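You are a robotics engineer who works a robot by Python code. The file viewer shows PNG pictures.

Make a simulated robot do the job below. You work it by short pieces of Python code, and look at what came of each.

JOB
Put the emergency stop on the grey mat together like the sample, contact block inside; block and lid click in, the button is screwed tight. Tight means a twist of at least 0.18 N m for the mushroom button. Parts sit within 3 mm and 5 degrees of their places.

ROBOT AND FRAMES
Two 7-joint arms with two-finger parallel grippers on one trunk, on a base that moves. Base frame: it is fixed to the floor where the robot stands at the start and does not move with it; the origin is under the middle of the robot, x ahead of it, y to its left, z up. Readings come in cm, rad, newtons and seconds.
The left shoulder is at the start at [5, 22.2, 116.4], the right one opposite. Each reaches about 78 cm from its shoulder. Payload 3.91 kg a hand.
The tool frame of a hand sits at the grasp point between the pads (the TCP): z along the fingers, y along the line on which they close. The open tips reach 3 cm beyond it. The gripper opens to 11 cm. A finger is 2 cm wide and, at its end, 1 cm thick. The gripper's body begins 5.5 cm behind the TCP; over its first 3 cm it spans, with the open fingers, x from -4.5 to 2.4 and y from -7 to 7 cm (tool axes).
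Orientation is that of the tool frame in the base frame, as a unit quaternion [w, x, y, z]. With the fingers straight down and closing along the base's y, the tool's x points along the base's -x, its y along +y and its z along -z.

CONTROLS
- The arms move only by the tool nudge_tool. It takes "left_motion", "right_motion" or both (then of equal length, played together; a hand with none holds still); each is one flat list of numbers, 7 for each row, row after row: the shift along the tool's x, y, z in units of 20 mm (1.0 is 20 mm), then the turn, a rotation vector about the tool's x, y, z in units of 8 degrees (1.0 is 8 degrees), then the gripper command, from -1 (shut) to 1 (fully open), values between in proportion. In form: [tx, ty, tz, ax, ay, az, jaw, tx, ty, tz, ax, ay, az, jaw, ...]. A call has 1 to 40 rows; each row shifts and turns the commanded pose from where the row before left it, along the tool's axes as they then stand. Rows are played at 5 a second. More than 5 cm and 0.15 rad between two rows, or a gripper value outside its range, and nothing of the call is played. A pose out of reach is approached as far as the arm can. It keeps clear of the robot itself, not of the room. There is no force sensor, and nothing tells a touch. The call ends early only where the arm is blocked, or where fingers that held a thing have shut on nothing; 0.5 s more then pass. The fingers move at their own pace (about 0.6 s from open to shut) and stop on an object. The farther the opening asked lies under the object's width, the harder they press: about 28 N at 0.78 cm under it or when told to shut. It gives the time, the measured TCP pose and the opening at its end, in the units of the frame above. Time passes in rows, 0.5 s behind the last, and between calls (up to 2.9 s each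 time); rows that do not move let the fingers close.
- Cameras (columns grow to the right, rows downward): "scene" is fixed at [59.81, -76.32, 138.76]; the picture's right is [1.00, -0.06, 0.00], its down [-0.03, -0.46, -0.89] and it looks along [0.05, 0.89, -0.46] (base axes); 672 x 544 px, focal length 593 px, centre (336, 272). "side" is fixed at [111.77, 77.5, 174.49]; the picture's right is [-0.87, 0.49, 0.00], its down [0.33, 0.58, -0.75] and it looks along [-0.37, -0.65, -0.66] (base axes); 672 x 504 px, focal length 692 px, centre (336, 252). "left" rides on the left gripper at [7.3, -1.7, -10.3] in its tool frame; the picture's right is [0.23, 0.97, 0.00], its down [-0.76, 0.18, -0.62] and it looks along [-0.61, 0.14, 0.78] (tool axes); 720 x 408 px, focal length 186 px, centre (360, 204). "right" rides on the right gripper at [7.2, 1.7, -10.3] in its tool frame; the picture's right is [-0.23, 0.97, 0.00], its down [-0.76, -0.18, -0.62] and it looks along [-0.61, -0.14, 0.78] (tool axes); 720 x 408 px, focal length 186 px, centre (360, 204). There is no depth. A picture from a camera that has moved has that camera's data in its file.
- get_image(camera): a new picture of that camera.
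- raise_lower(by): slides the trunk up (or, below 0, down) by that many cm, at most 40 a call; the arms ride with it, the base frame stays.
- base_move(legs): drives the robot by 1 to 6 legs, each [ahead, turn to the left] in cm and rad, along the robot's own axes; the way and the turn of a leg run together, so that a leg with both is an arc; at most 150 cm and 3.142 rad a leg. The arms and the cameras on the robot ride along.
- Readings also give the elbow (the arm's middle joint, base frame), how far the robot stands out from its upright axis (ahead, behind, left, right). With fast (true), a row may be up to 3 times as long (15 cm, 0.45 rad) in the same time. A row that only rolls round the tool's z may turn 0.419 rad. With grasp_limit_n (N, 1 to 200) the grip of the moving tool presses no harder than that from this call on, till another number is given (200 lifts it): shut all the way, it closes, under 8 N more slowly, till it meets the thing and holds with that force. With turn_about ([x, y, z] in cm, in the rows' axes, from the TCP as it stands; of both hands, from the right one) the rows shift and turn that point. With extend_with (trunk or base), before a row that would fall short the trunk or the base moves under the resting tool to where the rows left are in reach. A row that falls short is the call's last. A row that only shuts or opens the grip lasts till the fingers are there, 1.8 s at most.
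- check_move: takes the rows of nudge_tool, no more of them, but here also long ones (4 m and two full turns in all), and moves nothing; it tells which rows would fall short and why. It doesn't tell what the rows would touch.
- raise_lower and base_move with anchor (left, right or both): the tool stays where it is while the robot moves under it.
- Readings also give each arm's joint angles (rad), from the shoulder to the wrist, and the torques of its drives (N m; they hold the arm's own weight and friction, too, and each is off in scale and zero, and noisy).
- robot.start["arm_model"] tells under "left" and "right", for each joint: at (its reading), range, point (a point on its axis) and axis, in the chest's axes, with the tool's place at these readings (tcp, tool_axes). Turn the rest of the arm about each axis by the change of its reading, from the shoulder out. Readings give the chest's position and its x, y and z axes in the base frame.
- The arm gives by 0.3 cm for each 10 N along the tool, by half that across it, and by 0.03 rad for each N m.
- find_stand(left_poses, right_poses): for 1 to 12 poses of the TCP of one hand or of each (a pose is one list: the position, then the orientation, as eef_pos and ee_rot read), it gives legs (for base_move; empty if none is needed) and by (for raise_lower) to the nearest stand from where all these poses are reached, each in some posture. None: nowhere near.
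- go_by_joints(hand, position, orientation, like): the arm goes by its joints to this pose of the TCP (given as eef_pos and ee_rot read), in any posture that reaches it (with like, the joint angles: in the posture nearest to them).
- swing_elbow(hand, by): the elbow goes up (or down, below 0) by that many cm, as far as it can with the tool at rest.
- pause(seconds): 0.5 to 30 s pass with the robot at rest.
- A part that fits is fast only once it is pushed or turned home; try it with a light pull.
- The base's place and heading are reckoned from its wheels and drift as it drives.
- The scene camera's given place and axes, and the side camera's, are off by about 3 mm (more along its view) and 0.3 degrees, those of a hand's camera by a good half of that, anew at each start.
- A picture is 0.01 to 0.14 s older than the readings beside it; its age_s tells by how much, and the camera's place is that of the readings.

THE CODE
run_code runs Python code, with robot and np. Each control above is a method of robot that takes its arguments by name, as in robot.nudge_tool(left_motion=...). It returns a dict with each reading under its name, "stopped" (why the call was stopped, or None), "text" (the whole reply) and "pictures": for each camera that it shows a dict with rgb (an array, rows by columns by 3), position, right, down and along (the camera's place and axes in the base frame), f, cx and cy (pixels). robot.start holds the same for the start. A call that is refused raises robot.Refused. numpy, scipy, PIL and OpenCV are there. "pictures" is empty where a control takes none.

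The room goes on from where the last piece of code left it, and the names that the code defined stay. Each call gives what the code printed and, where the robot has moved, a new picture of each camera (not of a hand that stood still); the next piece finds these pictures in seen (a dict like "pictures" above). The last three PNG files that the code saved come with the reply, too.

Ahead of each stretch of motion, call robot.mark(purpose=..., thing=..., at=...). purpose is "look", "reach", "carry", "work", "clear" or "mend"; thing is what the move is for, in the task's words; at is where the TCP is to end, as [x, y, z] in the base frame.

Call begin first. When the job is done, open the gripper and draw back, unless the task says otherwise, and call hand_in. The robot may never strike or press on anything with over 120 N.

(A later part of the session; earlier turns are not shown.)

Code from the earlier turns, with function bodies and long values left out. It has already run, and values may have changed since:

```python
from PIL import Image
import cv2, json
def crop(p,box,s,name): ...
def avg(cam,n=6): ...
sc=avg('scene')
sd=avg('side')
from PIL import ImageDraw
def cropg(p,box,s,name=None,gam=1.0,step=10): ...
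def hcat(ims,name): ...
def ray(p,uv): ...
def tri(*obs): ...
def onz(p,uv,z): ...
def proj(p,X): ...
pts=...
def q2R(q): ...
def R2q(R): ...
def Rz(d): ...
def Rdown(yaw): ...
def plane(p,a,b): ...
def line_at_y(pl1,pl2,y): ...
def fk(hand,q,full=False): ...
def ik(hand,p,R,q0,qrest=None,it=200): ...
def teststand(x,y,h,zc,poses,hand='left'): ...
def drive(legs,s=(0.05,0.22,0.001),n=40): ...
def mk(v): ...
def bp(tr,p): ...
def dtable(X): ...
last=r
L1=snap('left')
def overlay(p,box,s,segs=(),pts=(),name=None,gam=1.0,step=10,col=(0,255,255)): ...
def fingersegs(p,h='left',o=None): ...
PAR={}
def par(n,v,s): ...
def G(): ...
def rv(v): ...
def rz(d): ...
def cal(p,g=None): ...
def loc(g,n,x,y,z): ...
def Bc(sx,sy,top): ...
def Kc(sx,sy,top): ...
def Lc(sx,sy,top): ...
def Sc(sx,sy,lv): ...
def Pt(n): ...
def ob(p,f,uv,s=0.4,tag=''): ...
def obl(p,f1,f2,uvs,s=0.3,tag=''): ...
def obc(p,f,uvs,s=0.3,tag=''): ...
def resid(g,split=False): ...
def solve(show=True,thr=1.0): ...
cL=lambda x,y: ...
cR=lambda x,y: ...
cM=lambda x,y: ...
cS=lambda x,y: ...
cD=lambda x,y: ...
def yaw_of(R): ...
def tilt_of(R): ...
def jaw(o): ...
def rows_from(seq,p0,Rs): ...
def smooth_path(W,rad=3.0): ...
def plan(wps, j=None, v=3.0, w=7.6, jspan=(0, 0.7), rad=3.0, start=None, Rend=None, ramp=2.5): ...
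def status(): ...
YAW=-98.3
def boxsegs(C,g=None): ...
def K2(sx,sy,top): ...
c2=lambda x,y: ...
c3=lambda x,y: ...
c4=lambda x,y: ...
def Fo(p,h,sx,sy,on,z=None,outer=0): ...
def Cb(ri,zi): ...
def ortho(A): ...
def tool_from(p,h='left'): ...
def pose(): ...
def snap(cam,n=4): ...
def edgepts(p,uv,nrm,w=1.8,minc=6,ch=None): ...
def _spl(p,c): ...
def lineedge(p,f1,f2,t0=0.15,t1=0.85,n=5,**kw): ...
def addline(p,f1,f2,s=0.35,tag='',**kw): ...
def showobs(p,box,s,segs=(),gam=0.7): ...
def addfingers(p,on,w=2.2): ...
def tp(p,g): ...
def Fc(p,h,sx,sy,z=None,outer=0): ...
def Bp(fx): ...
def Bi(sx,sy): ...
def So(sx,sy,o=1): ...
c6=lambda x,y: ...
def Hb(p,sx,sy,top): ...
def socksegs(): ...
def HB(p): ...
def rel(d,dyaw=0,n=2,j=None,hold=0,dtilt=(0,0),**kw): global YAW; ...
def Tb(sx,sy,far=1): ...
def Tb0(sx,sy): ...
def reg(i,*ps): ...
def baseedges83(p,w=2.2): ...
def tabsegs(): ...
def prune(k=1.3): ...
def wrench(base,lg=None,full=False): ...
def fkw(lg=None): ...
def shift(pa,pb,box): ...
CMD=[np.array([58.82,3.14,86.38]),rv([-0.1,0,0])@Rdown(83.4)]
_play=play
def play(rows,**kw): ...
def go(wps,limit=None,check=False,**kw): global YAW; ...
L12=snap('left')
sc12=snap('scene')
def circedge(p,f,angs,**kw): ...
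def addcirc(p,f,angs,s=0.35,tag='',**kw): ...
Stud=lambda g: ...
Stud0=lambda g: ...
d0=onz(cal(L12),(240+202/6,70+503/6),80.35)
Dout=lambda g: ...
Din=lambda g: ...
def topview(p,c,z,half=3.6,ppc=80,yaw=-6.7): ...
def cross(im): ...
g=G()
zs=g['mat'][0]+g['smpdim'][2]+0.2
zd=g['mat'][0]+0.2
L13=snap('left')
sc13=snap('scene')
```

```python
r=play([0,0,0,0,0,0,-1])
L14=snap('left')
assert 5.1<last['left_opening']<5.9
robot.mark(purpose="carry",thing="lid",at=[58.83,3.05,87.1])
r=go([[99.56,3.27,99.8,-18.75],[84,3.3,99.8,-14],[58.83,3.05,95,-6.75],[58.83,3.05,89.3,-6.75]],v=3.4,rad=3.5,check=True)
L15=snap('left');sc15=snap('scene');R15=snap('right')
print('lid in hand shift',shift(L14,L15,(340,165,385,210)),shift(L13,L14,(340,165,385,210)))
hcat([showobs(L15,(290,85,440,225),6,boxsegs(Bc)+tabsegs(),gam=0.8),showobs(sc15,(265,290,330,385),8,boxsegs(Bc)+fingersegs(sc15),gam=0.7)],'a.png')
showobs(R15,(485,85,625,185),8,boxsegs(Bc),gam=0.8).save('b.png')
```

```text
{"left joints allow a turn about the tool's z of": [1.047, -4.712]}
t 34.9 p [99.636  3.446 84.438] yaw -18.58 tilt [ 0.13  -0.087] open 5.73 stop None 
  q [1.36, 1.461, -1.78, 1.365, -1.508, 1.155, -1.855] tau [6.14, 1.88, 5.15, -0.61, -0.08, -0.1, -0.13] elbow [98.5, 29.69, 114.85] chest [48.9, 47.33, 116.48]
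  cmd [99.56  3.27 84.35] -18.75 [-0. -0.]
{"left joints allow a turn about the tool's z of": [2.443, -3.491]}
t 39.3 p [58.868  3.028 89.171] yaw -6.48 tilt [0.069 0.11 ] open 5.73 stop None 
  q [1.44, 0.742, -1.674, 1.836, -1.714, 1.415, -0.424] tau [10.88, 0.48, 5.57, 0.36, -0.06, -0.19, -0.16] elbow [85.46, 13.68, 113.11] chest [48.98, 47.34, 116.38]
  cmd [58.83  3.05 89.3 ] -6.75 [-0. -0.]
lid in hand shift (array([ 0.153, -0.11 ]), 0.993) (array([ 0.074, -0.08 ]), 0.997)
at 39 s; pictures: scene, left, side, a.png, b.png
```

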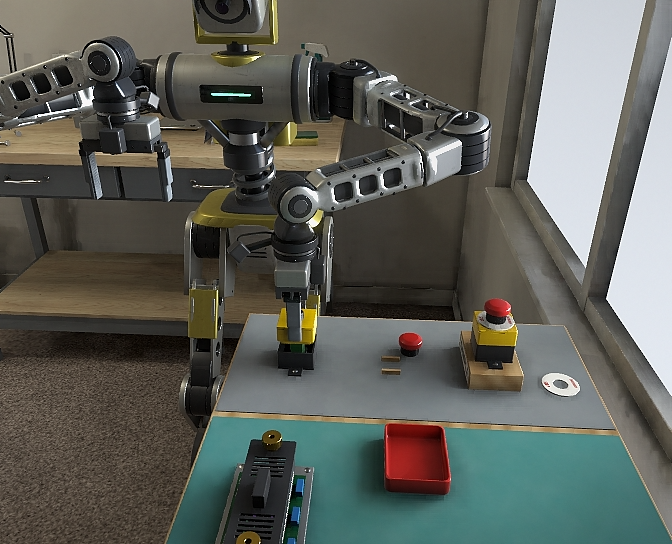

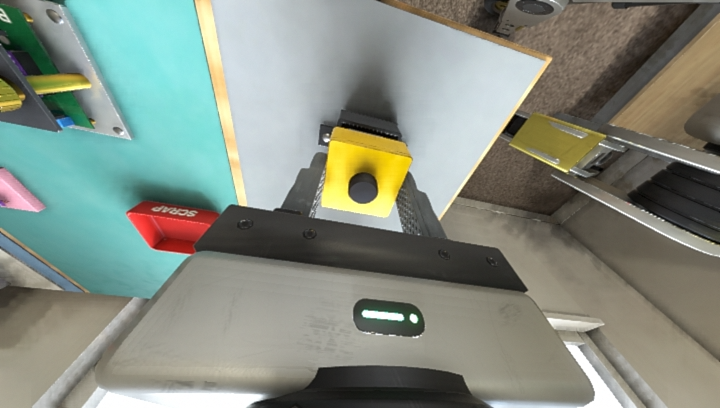

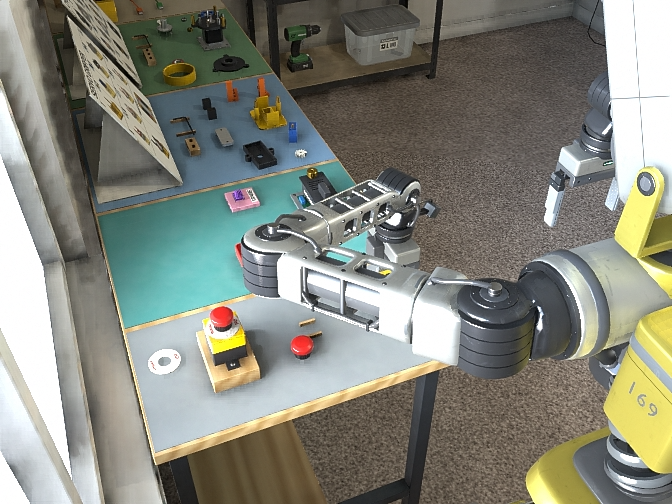

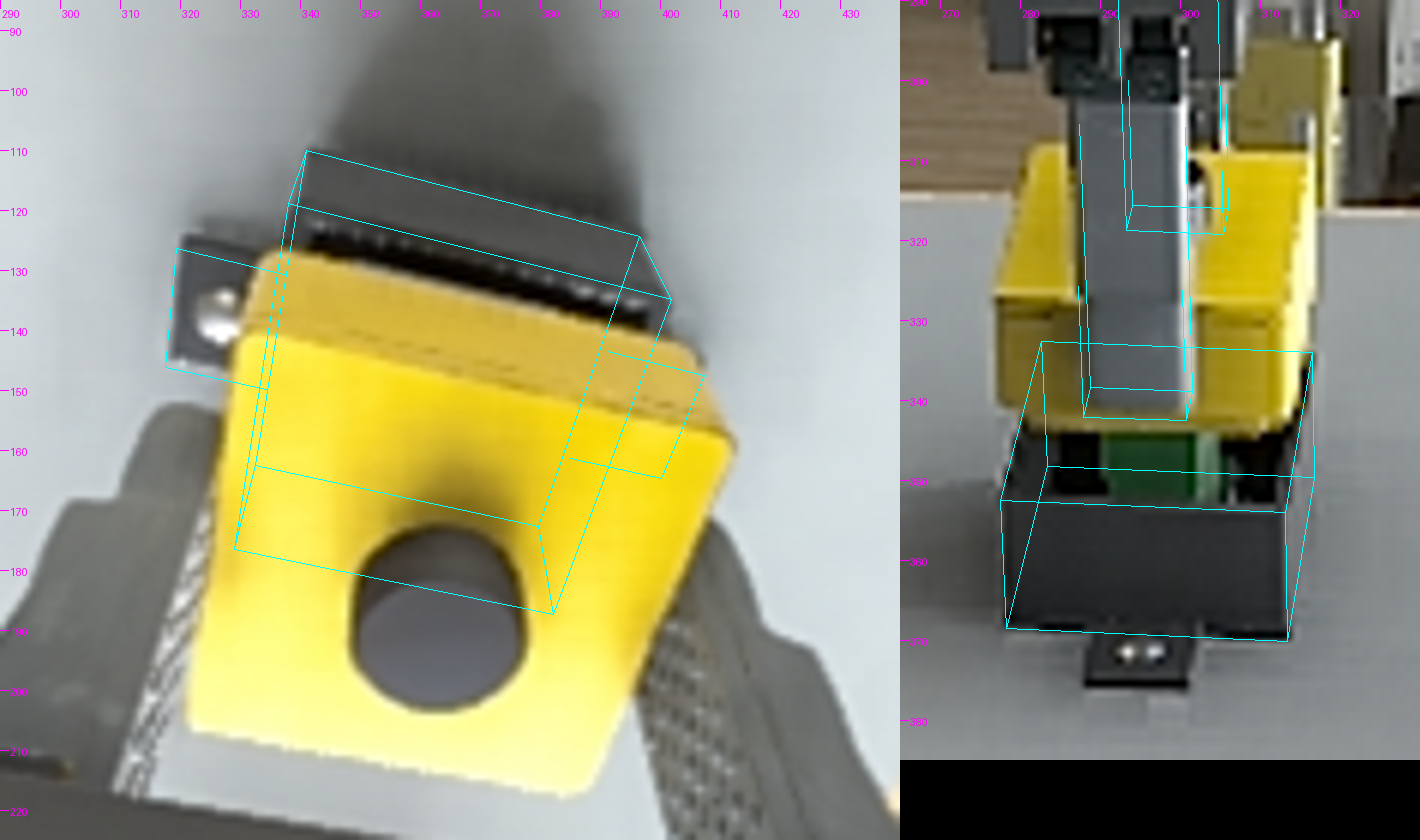

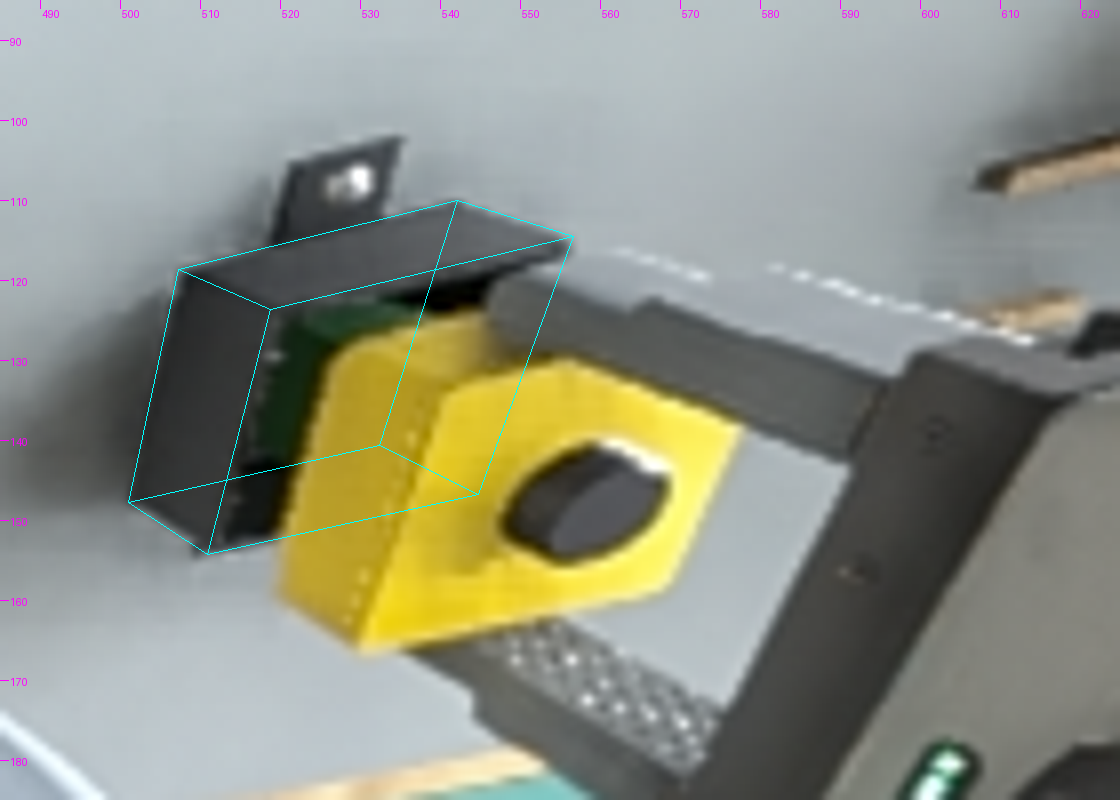

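```python
reg('L13',L13,L14,sc13);reg('L15',L15,sc15)
for a,b in [((-1,-1,1),(-1,1,1)),((-1,1,1),(1,1,1)),((1,1,1),(1,-1,1)),((1,-1,1),(-1,-1,1))]: addline(L13,Lc(*a),Lc(*b),n=5,t0=0.25,tag='lid',minc=15)
addcirc(L13,Stud,range(-90,80,25),tag='stud',minc=15);addcirc(L13,Stud0,range(110,220,25),tag='stud',minc=15)
addcirc(L13,Dout,range(120,330,20),tag='disc',minc=20);addcirc(L13,Din,range(0,360,40),tag='disc',minc=20)
par('hl',[0,0,0,0],np.array([.02,.02,.1,.2]))
def Hl(p,f):
    def h(g):
        t,R=tp(p,g);t0,Rr=tp(L13,g);v=g['hl'];return t+R@(rv([0,v[2],v[3]])@(Rr.T@(f(g)-t0))+[v[0],v[1],0])
    return h
for a,b,t0,t1 in [((-1,-1,1),(-1,1,1),.15,.85),((1,1,1),(1,-1,1),.15,.85),((1,-1,1),(-1,-1,1),.1,.9),((1,1,1),(-1,1,1),.1,.9)]: addline(L15,Hl(L15,Lc(*a)),Hl(L15,Lc(*b)),n=5,t0=t0,t1=t1,tag='lid',minc=15)
addline(L15,Bc(-1,-1,0),Bc(-1,-1,1),n=3,t0=0.25,t1=0.9,minc=12);addline(L15,Bc(-1,1,0),Bc(-1,1,1),n=3,t0=0.25,t1=0.8,minc=12)
addline(L15,Bc(-1,-1,0),Bc(-1,1,0),n=6,t0=0.05,t1=0.97,minc=6);addline(L15,Bi(-1,-1),Bi(-1,1),n=5,t0=0.1,t1=0.9,minc=10,s=0.6)
addline(L15,Tb0(-1,-1),Tb0(1,-1),n=3,minc=12,s=0.6)
for a,b,t0,t1 in [((-1,-1,1),(-1,1,1),.15,.85),((-1,-1,1),(-1,-1,0),.15,.6)]: addline(sc15,Hl(L15,Lc(*a)),Hl(L15,Lc(*b)),n=3,t0=t0,t1=t1,tag='lid',minc=15)
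solve(show=[],thr=9);prune()
solve(show=['t_left','r_left','base','basedim','lid','liddim','disc','discdim','n_L13','n_L15','mat','hl'],thr=1.2)
g=G();print('lid bottom - base top',Hl(L15,Lc(0,0,0))(g)-Bc(0,0,1)(g))
e=Hl(L15,Lc(1,0,0))(g)-Hl(L15,Lc(-1,0,0))(g);print('yaw diff',np.degrees(np.arctan2(e[1],e[0]))-g['base'][2])
def HL(p): return lambda a,b,c:Hl(p,Lc(a,b,c))
hcat([showobs(L15,(300,95,430,225),6,boxsegs(Bc)+boxsegs(HL(L15)),gam=0.8),showobs(sc15,(265,290,330,385),8,boxsegs(Bc)+boxsegs(HL(L15)),gam=0.7)],'a.png')
showobs(R15,(485,85,625,185),8,boxsegs(Bc)+boxsegs(HL(L15)),gam=0.8).save('b.png')
```

```text
cost 429.0 n 669
pruned 0
t_left [-0.207  0.102 -0.473] +- [0.023 0.036 0.068]
r_left [-0.265 -0.134 -0.062] +- [0.094 0.081 0.061]
mat [80.184] +- [0.069]
base [58.826  3.059 -6.859] +- [0.024 0.029 0.137]
basedim [2.833 3.173] +- [0.008 0.035]
lid [ 99.62    3.441 -18.552] +- [0.053 0.037 0.169]
liddim [2.873 3.187 0.936 1.065] +- [0.01  0.041 0.025 0.009]
disc [99.553 -5.734  0.   ] +- [0.053 0.047 0.01 ]
discdim [2.827 1.115 0.165] +- [0.011 0.009 0.042]
n_L13 [-0.011 -0.002  0.021  0.013 -0.004  0.021] +- [0.039 0.038 0.037 0.061 0.066 0.061]
n_L15 [ 0.012 -0.013  0.078  0.005 -0.013  0.021] +- [0.036 0.034 0.049 0.066 0.065 0.068]
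hl [-0.006 -0.005  0.015  0.009] +- [0.01  0.01  0.096 0.165]
  res right None  [509.286 154.714] [ 1.767 -0.134]
cost 429.0 n 669
lid bottom - base top [ 0.062 -0.047  1.608]
yaw diff 0.3960700916014037
at 39 s; pictures: a.png, b.png
```

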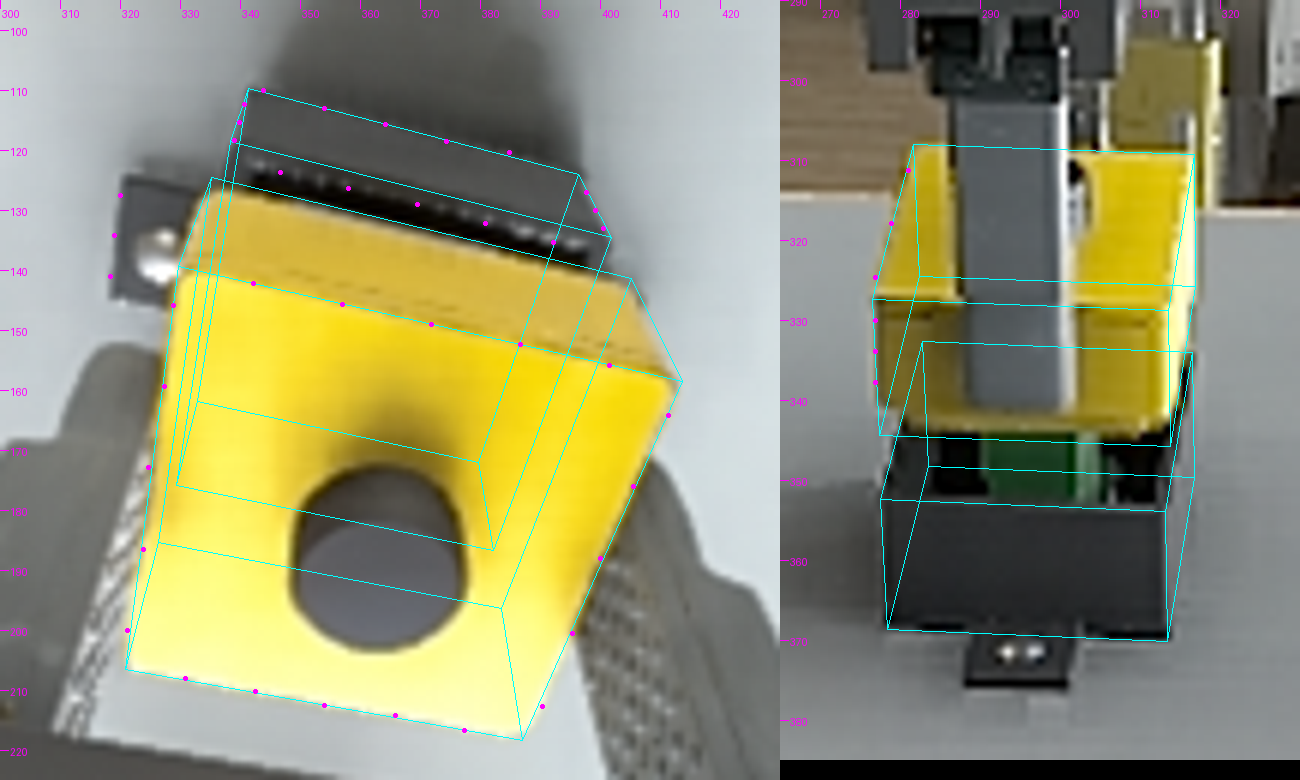

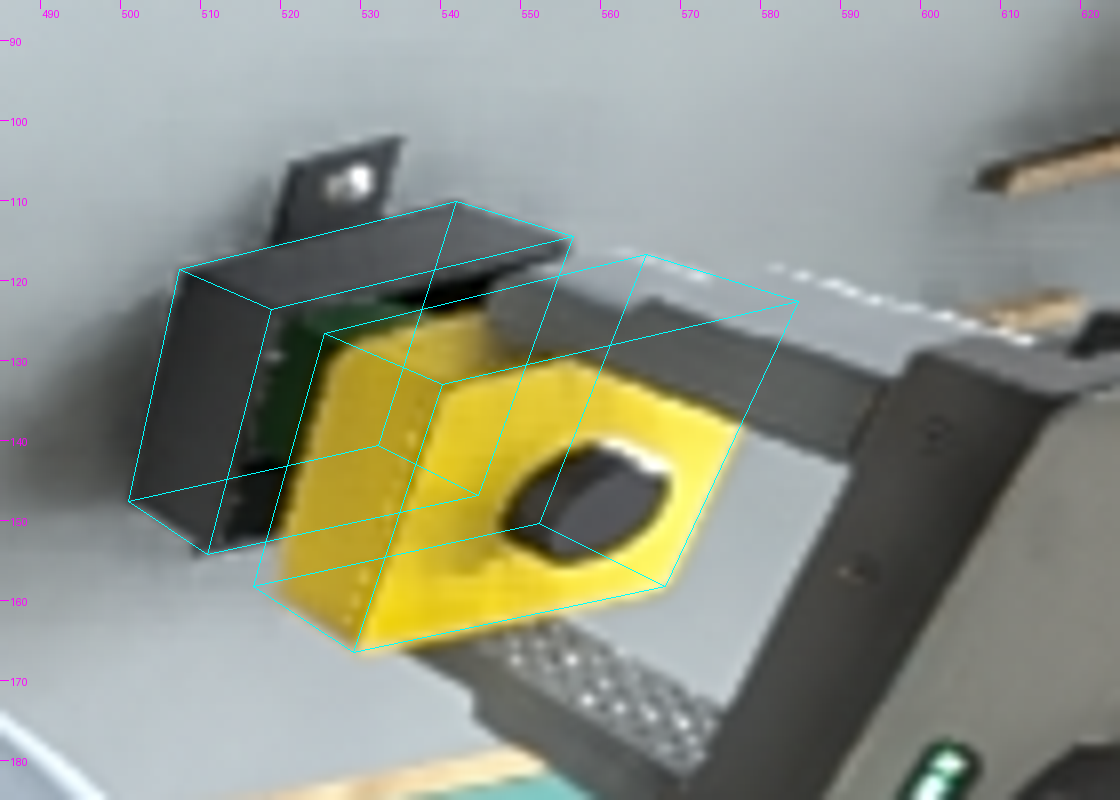

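```python
tau1=np.array(last['left_joint torques'])
c=CMD[0]
r=go([[c[0]-0.06,c[1]+0.04,c[2]-1.1,-7.0],[c[0]-0.06,c[1]+0.04,c[2]-2.3,-7.0]],v=0.55,rad=0.3,ramp=1.5)
print(wrench(tau1),fkw(),last['left_eef_pos'])
L16=snap('left');sc16=snap('scene');R16=snap('right')
g=G();print('lid bottom - base top',Hl(L16,Lc(0,0,0))(g)-Bc(0,0,1)(g),'slip',shift(L15,L16,(340,165,385,210)))
hcat([showobs(L16,(300,95,430,225),6,boxsegs(Bc),gam=0.8),showobs(sc16,(265,300,330,385),9,gam=0.7)],'a.png')
showobs(R16,(485,85,625,185),8,gam=0.8).save('b.png')
```

```text
{"left joints allow a turn about the tool's z of": [2.443, -3.491]}
t 40.8 p [58.891  3.105 87.151] yaw -6.88 tilt [ 0.168 -0.057] open 5.73 stop None 
  q [1.4, 0.728, -1.693, 1.815, -1.756, 1.379, -0.431] tau [9.09, -0.36, 4.72, 0.21, -0.14, -0.64, -0.18] elbow [84.88, 13.77, 112.23] chest [48.98, 47.39, 116.4]
  cmd [58.77  3.09 87.  ] -7.0 [-0. -0.]
(array([-2.534, -1.007, -5.607]), array([-1.79, -0.84, -0.85, -0.15, -0.08, -0.45, -0.02])) [58.861  3.118 87.215] [58.78, 3.12, 87.11]
lid bottom - base top [ 0.078  0.027 -0.492] slip (array([-0.058,  0.032]), 1.0)
at 41 s; pictures: scene, left, side, a.png, b.png
```

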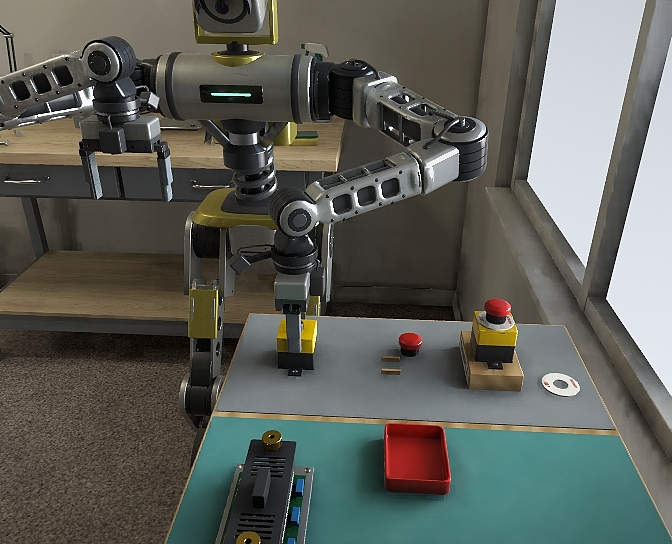

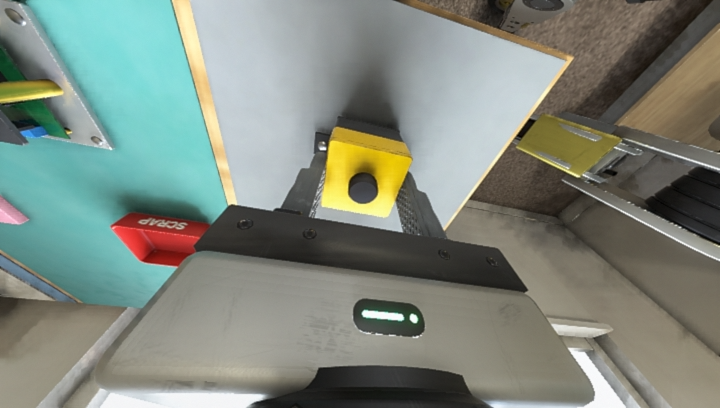

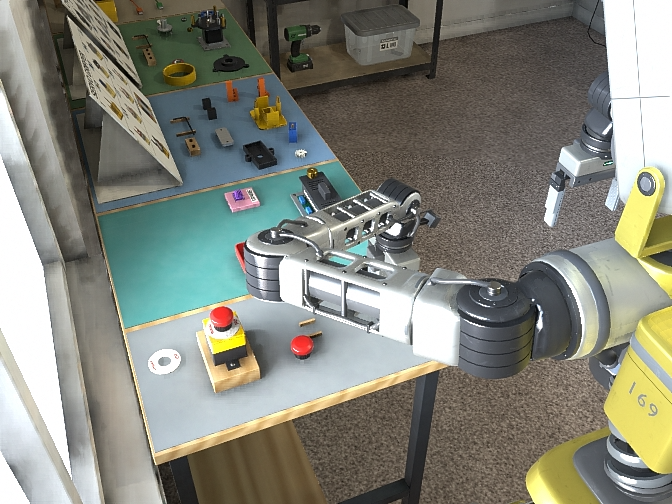

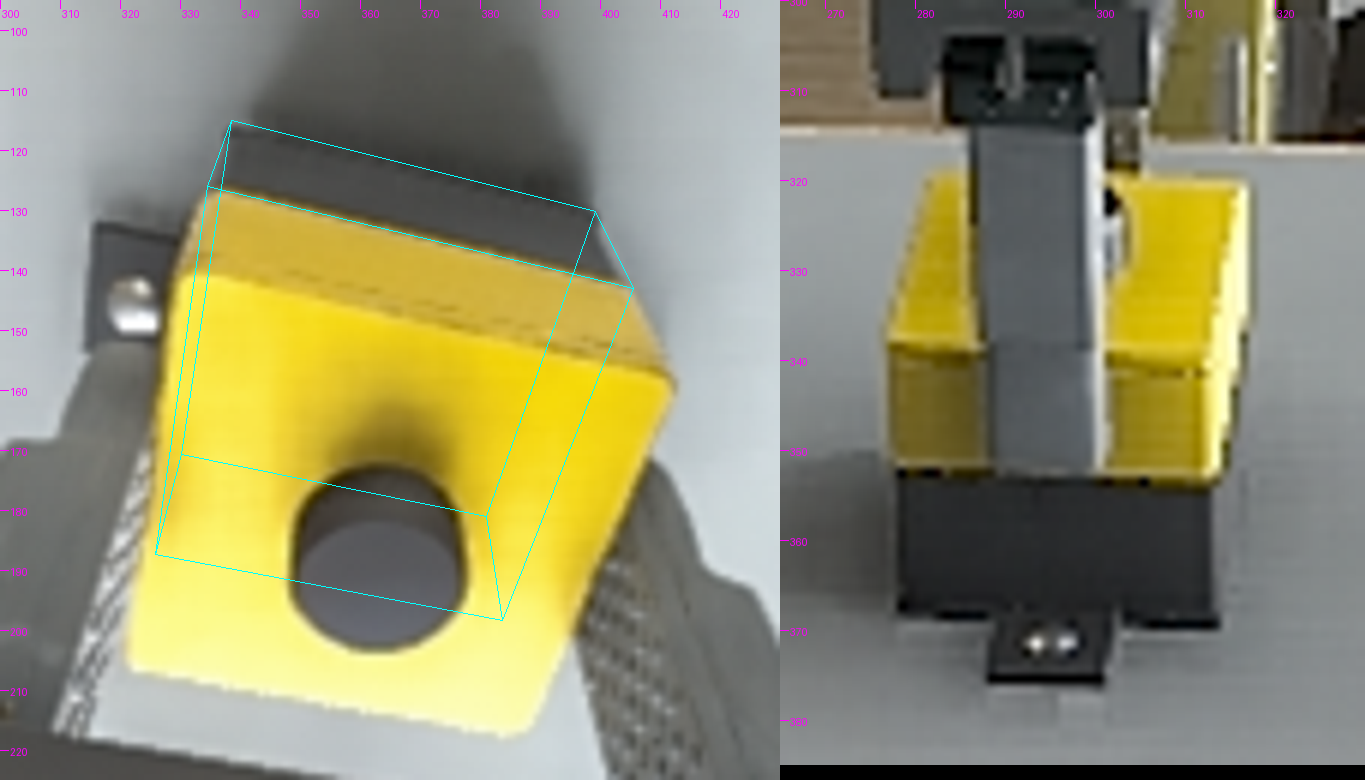

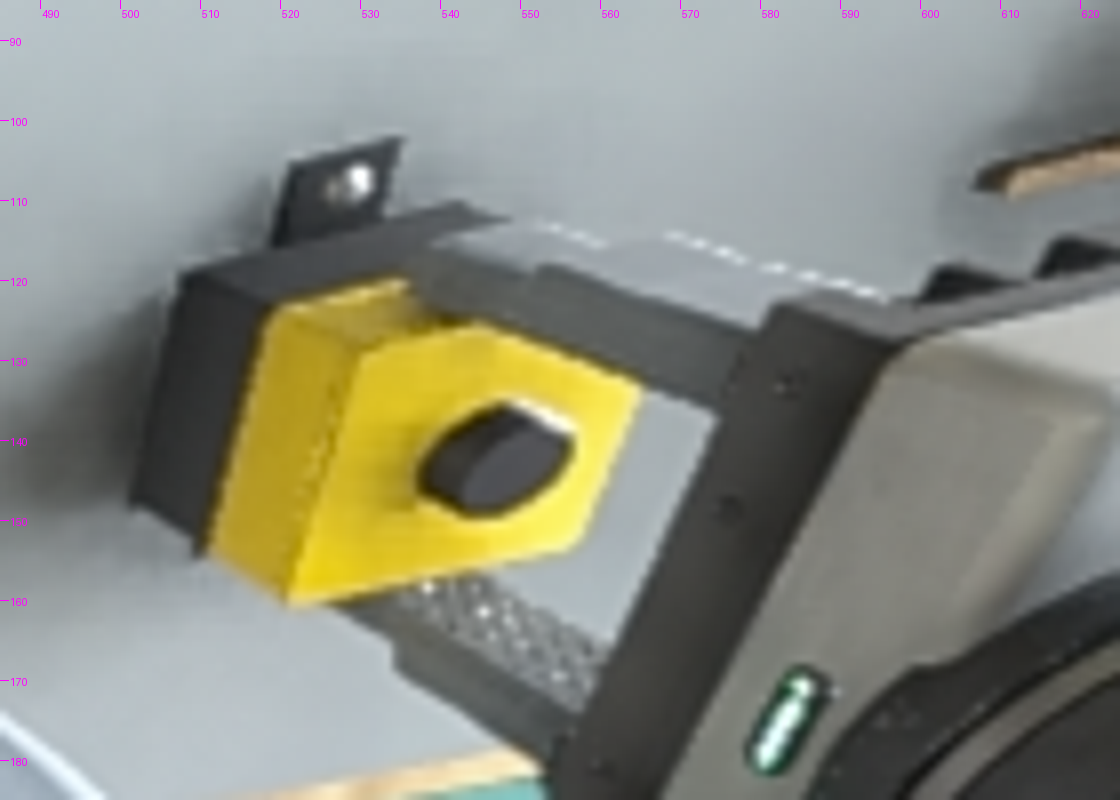

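```python
robot.mark(purpose="work",thing="lid: press it home",at=[58.83,3.09,87.1])
r=rel([0.02,0,-0.7],n=3)
print(wrench(tau1),fkw(),last['left_eef_pos'])
L17=snap('left');sc17=snap('scene');R17=snap('right')
print('slip',shift(L16,L17,(340,165,385,210)),'scene',shift(sc16,sc17,(303,316,320,356)),shift(sc16,sc17,(274,316,285,356)),'right',shift(R16,R17,(520,128,562,160)),shift(R16,R17,(515,98,540,114)),'tray',shift(L16,L17,(105,205,190,270)))
robot.mark(purpose="work",thing="lid: light pull to check the click",at=[58.83,3.09,87.1])
z=pose()[0][2]
r=rel([0,0,z+0.28-CMD[0][2]],n=4)
print(wrench(tau1),fkw(),last['left_eef_pos'])
L18=snap('left');sc18=snap('scene');R18=snap('right')
print('slip',shift(L17,L18,(340,165,385,210)),'scene',shift(sc17,sc18,(303,316,320,356)),shift(sc17,sc18,(274,316,285,356)),'right',shift(R17,R18,(520,128,562,160)),shift(R17,R18,(515,98,540,114)),'tray',shift(L17,L18,(105,205,190,270)))
hcat([showobs(p,(265,300,330,385),8,gam=0.7) for p in (sc16,sc17,sc18)],'a.png')
```

```text
{"left joints allow a turn about the tool's z of": [2.443, -3.491]}
t 41.5 p [58.811  3.16  87.192] yaw -6.85 tilt [ 0.17  -0.001] open 5.73 stop None 
  q [1.396, 0.728, -1.693, 1.812, -1.758, 1.375, -0.435] tau [5.35, -1.43, 2.24, -0.84, -0.45, -1.18, -0.19] elbow [84.88, 13.77, 112.23] chest [48.89, 47.65, 116.42]
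  cmd [58.788  3.091 86.3  ] -7.0 [-0. -0.]
(array([ -6.002,  -4.068, -18.329]), array([-5.53, -1.91, -3.33, -1.2 , -0.39, -0.99, -0.03])) [58.776  3.314 87.125] [58.71, 3.22, 87.1]
slip (array([0.02 , 0.003]), 1.0) scene (array([0.17, 0.72]), 0.991) (array([0.134, 0.593]), 0.995) right (array([-0.546,  0.061]), 0.995) (array([-0.271,  0.478]), 0.996) tray (array([-0.565,  0.413]), 0.998)
{"left joints allow a turn about the tool's z of": [2.443, -3.491]}
t 42.6 p [58.812  3.157 87.193] yaw -6.84 tilt [0.176 0.033] open 5.73 stop None 
  q [1.398, 0.731, -1.691, 1.82, -1.759, 1.379, -0.428] tau [14.11, -0.68, 8.02, 1.46, 0.2, 0.05, -0.08] elbow [84.88, 13.77, 112.23] chest [48.98, 47.24, 116.31]
  cmd [58.791  3.091 87.472] -7.0 [-0. -0.]
(array([-1.323,  1.805,  9.41 ]), array([ 3.23, -1.16,  2.45,  1.1 ,  0.26,  0.24,  0.08])) [58.877  3.076 87.071] [58.71, 3.22, 87.1]
slip (array([-0.023,  0.027]), 1.0) scene (array([0.013, 0.01 ]), 0.999) (array([ 0.057, -0.013]), 0.999) right (array([ 0.525, -0.546]), 0.995) (array([ 0.262, -0.569]), 0.994) tray (array([-0.198,  0.099]), 0.999)
at 43 s; pictures: scene, side, a.png
```

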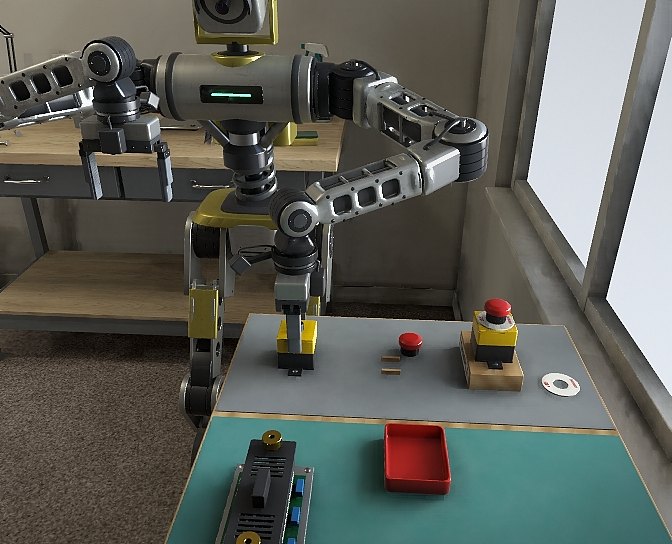

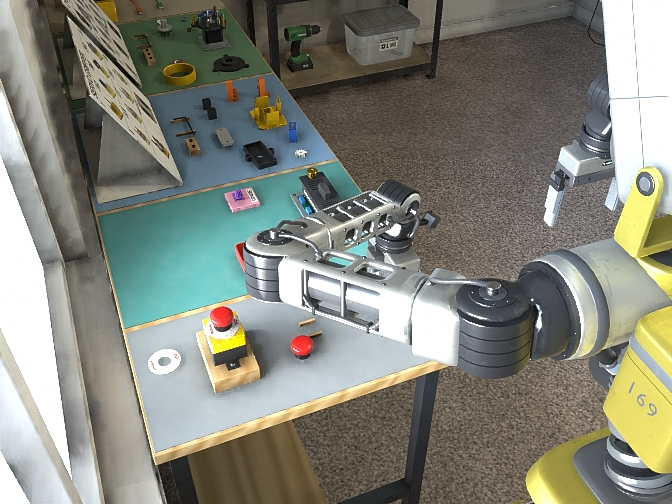

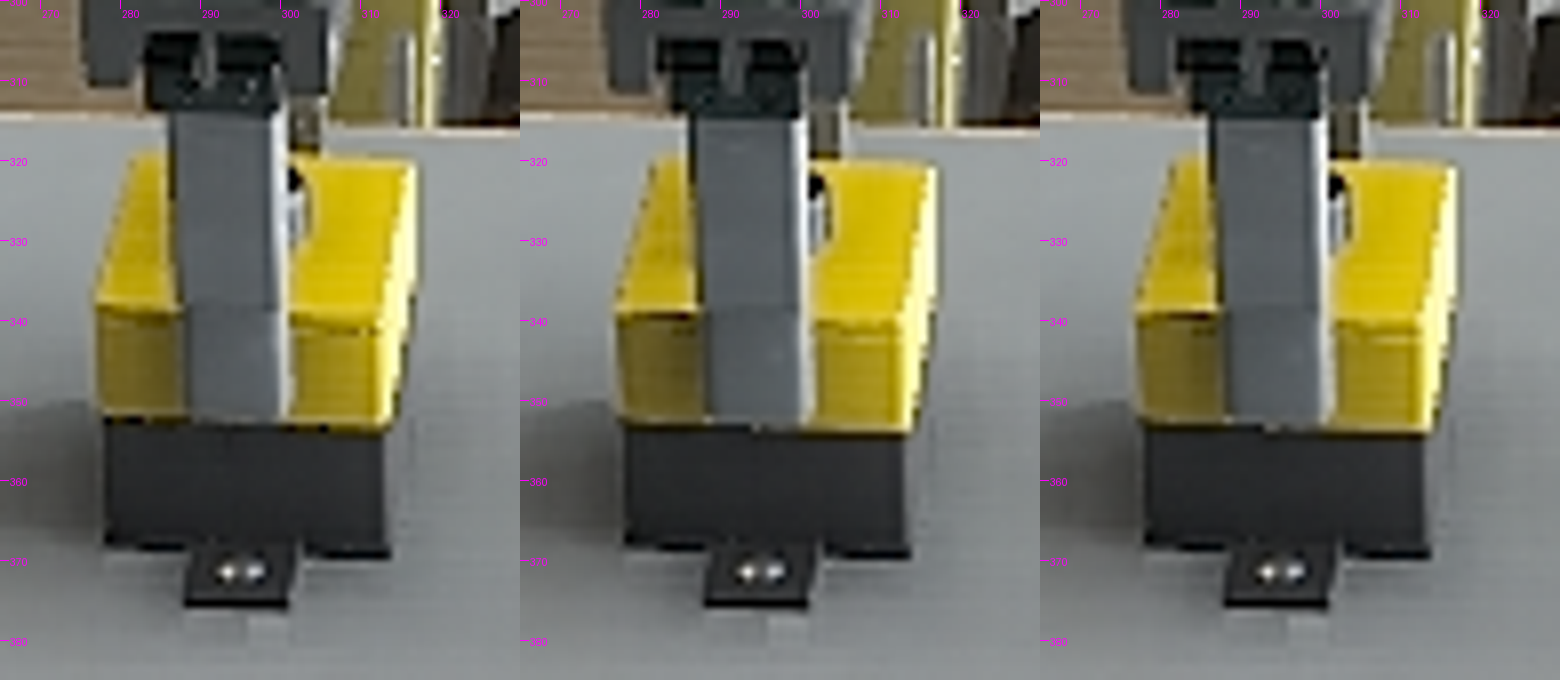

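```python
robot.mark(purpose="clear",thing="lid",at=[58.8,3.1,92])
r=play([0,0,0,0,0,0,jaw(7.2)])
robot.mark(purpose="reach",thing="legend disc of the emergency stop",at=[99.55,-5.73,83.2])
r=go([[58.8,3.1,94.5,-7],[80,-3,99,-3],[99.5,-5.88,99,0],[99.5,-5.88,85.0,0]],j=jaw(6.8),jspan=(0.3,0.7),v=3.6,rad=4,check=True)
L19=snap('left');sc19=snap('scene');sd19=snap('side');R19=snap('right')
def circ(f):
    c,rad=f(G());a=np.radians(np.arange(0,361,10));return [c+rad*np.c_[np.cos(a),np.sin(a),0*a]]
hcat([showobs(L19,(290,95,440,215),6,circ(Dout)+circ(Din),gam=1),showobs(sc19,(470,270,620,410),5,circ(Dout)+fingersegs(sc19),gam=0.9)],'a.png')
hcat([cropg(sc19,(265,305,330,385),9,gam=0.8),cropg(sd19,(355,265,425,340),9)],'b.png')
```

```text
{"left joints allow a turn about the tool's z of": [2.443, -3.491]}
t 43.3 p [58.877  3.137 87.444] yaw -6.97 tilt [ 0.195 -0.099] open 7.24 stop None 
  q [1.403, 0.731, -1.688, 1.824, -1.754, 1.384, -0.426] tau [10.63, -0.26, 5.01, 0.28, 0.0, -0.11, -0.16] elbow [84.91, 13.56, 112.09] chest [48.96, 47.29, 116.35]
  cmd [58.791  3.091 87.472] -7.0 [-0. -0.]
{"left joints allow a turn about the tool's z of": [1.222, -4.712]}
t 47.4 p [99.355 -5.716 85.21 ] yaw -0.07 tilt [0.183 0.237] open 6.91 stop None 
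  q [1.306, 1.122, -1.625, 0.864, -1.468, 1.276, -1.695] tau [9.79, 2.94, 4.11, -0.92, -0.12, -0.21, -0.16] elbow [93.78, 21.8, 112.63] chest [49.0, 47.38, 116.45]
  cmd [99.5  -5.88 85.  ] 0.0 [-0. -0.]
at 47 s; pictures: scene, left, side, a.png, b.png
```

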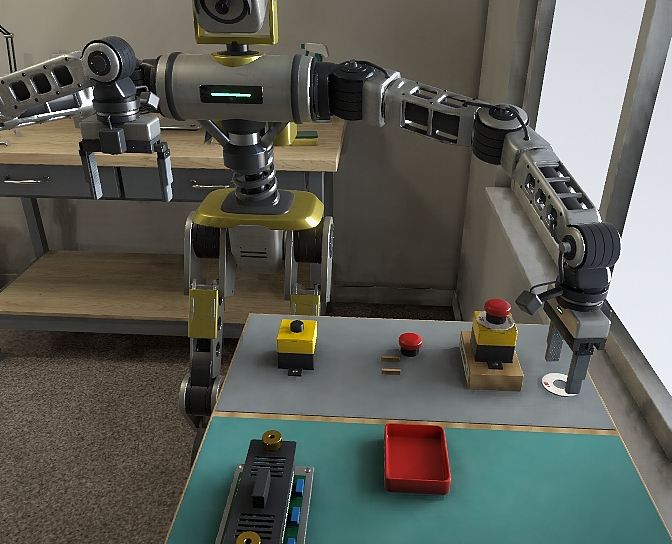

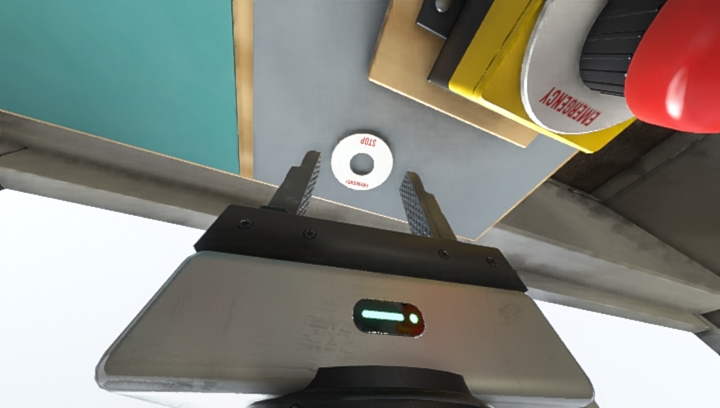

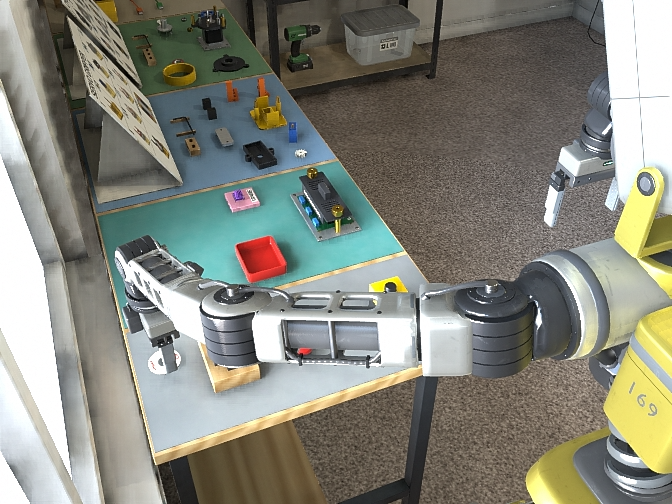

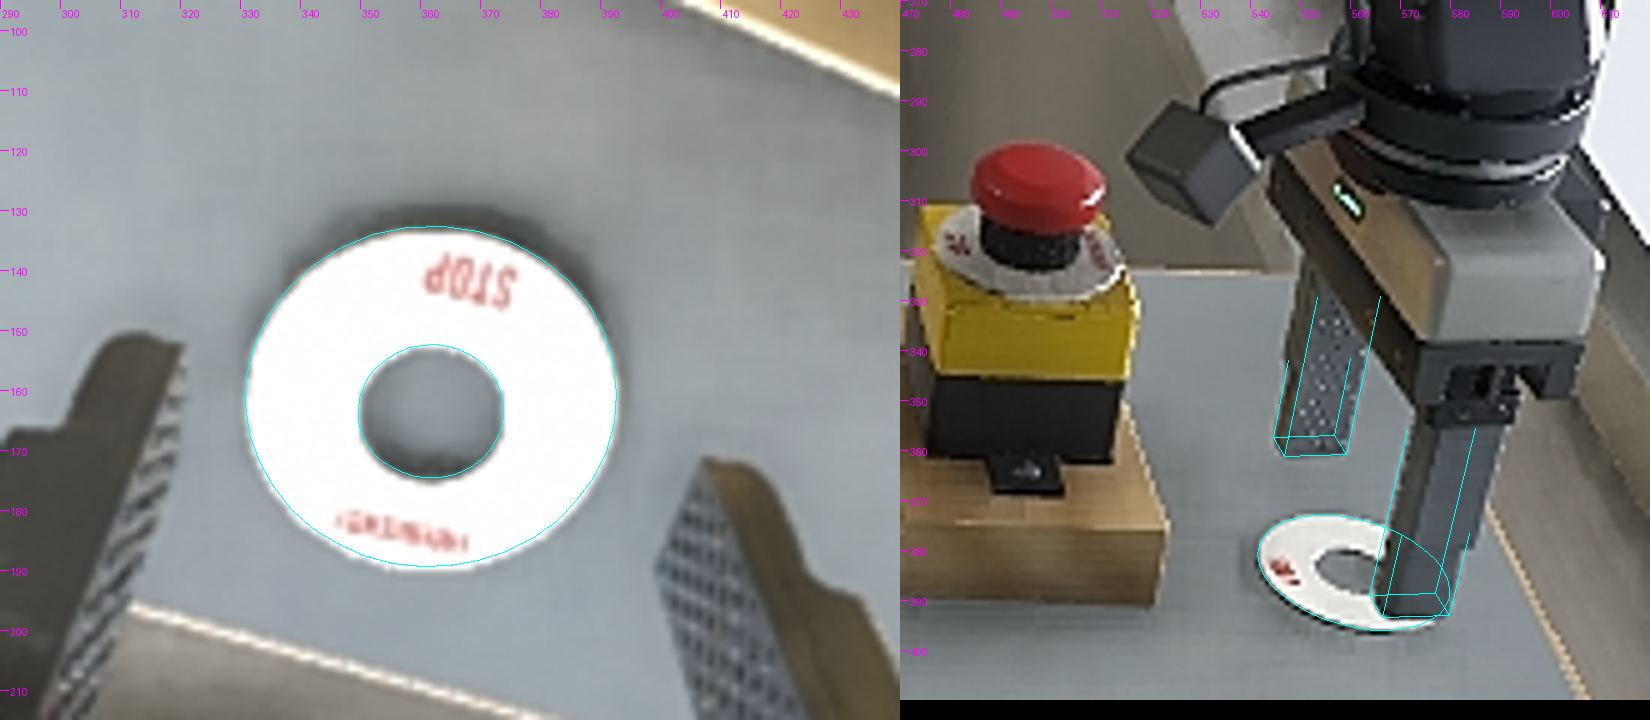

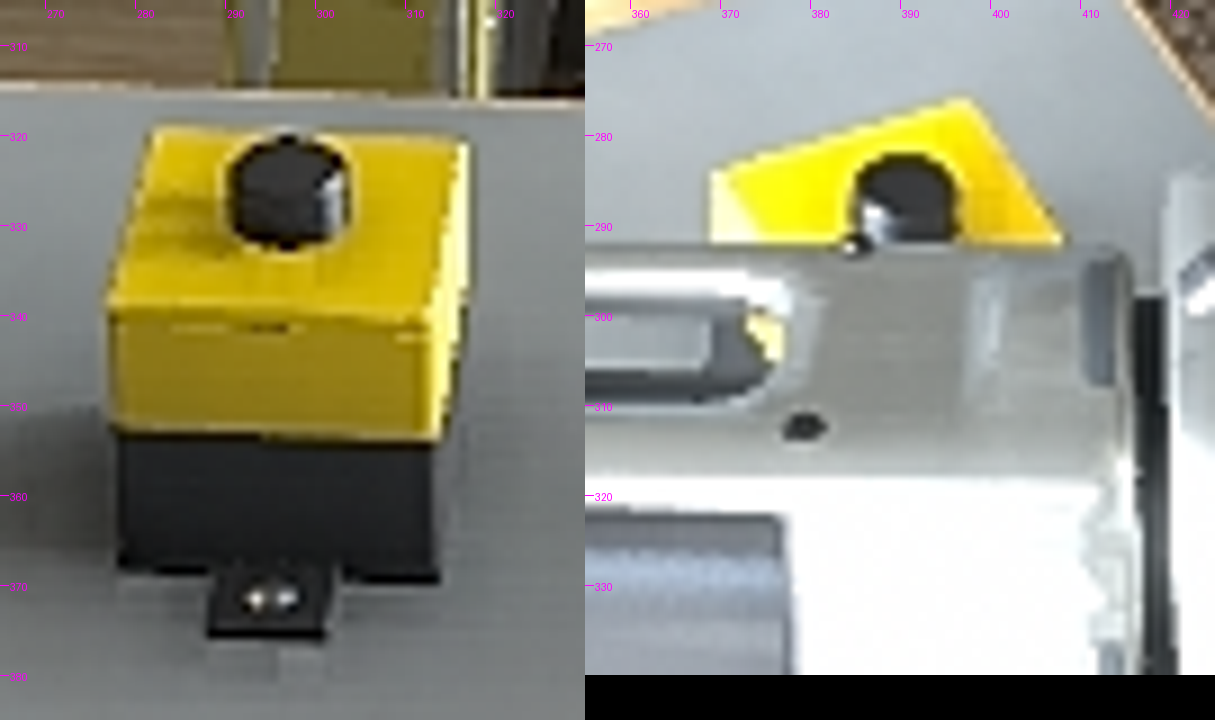

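```python
reg('L19',L19,sc19)
addcirc(L19,Dout,range(0,360,20),tag='disc',minc=20);addcirc(L19,Din,range(0,360,30),tag='disc',minc=20)
solve(show=['disc','discdim','n_L19','mat'],thr=1.9)
def textangle(p,c,z):
    a=np.asarray(topview(p,c,z,half=3,ppc=50,yaw=0)).astype(float);n=a.shape[0];u=(np.arange(n)+.5)/50-3;X,Y=np.meshgrid(u,-u);rr=np.hypot(X,Y)
    w=np.clip(a[...,0]-(a[...,1]+a[...,2])/2-15,0,25)*((rr>1.6)&(rr<2.6))*(np.abs(a[...,1]-a[...,2])<30);out=[]
    for s in (1,-1):
        m=w*(s*X>1.2);out.append(np.array([(m*X).sum(),(m*Y).sum()])/max(m.sum(),1e-9))
    d=out[0]-out[1];return np.degrees(np.arctan2(d[1],d[0])),out
g=G();print(textangle(L19,g['disc'],g['mat'][0]+g['discdim'][2]));t,R=tp(L19,g);print(t)
tau2=np.array(last['left_joint torques'])
c=CMD[0];d=np.array([g['disc'][0],g['disc'][1],g['mat'][0]+3.0])-t;print(d)
r=go([[c[0]+0.65*d[0],c[1]+d[1],c[2]+d[2]-0.1,0]],v=0.55,ramp=2)
print(wrench(tau2),fkw(),last['left_eef_pos'])
L20=snap('left');sc20=snap('scene')
hcat([showobs(L20,(290,105,440,225),6,circ(Dout)+circ(Din)+fingersegs(L20),gam=1),showobs(sc20,(530,345,595,415),10,gam=0.8)],'a.png')
```

```text
mat [80.188] +- [0.067]
disc [99.563 -5.728  0.   ] +- [0.047 0.038 0.01 ]
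discdim [2.829 1.119 0.174] +- [0.01  0.007 0.041]
n_L19 [-0.027 -0.013 -0.041 -0.005  0.024 -0.001] +- [0.038 0.041 0.045 0.068 0.067 0.07 ]
cost 433.9 n 699
(np.float64(0.34495917435760887), [array([2.102, 0.03 ]), array([-2.177,  0.005])])
[99.324 -5.73  85.166]
[ 0.24   0.002 -1.978]
{"left joints allow a turn about the tool's z of": [1.222, -4.712]}
t 48.9 p [99.773 -5.651 83.124] yaw 0.08 tilt [0.086 0.103] open 6.86 stop None 
  q [1.255, 1.091, -1.62, 0.796, -1.443, 1.236, -1.735] tau [8.67, 2.08, 3.95, -1.36, -0.06, -0.54, -0.11] elbow [93.21, 20.82, 111.6] chest [48.97, 47.42, 116.45]
  cmd [99.656 -5.878 82.922] 0.0 [-0. -0.]
(array([ 1.037, -2.8  , -4.658]), array([-1.12, -0.86, -0.16, -0.44,  0.06, -0.33,  0.05])) [99.841 -5.546 83.307] [99.79, -5.56, 83.2]
at 49 s; pictures: scene, left, side, a.png
```

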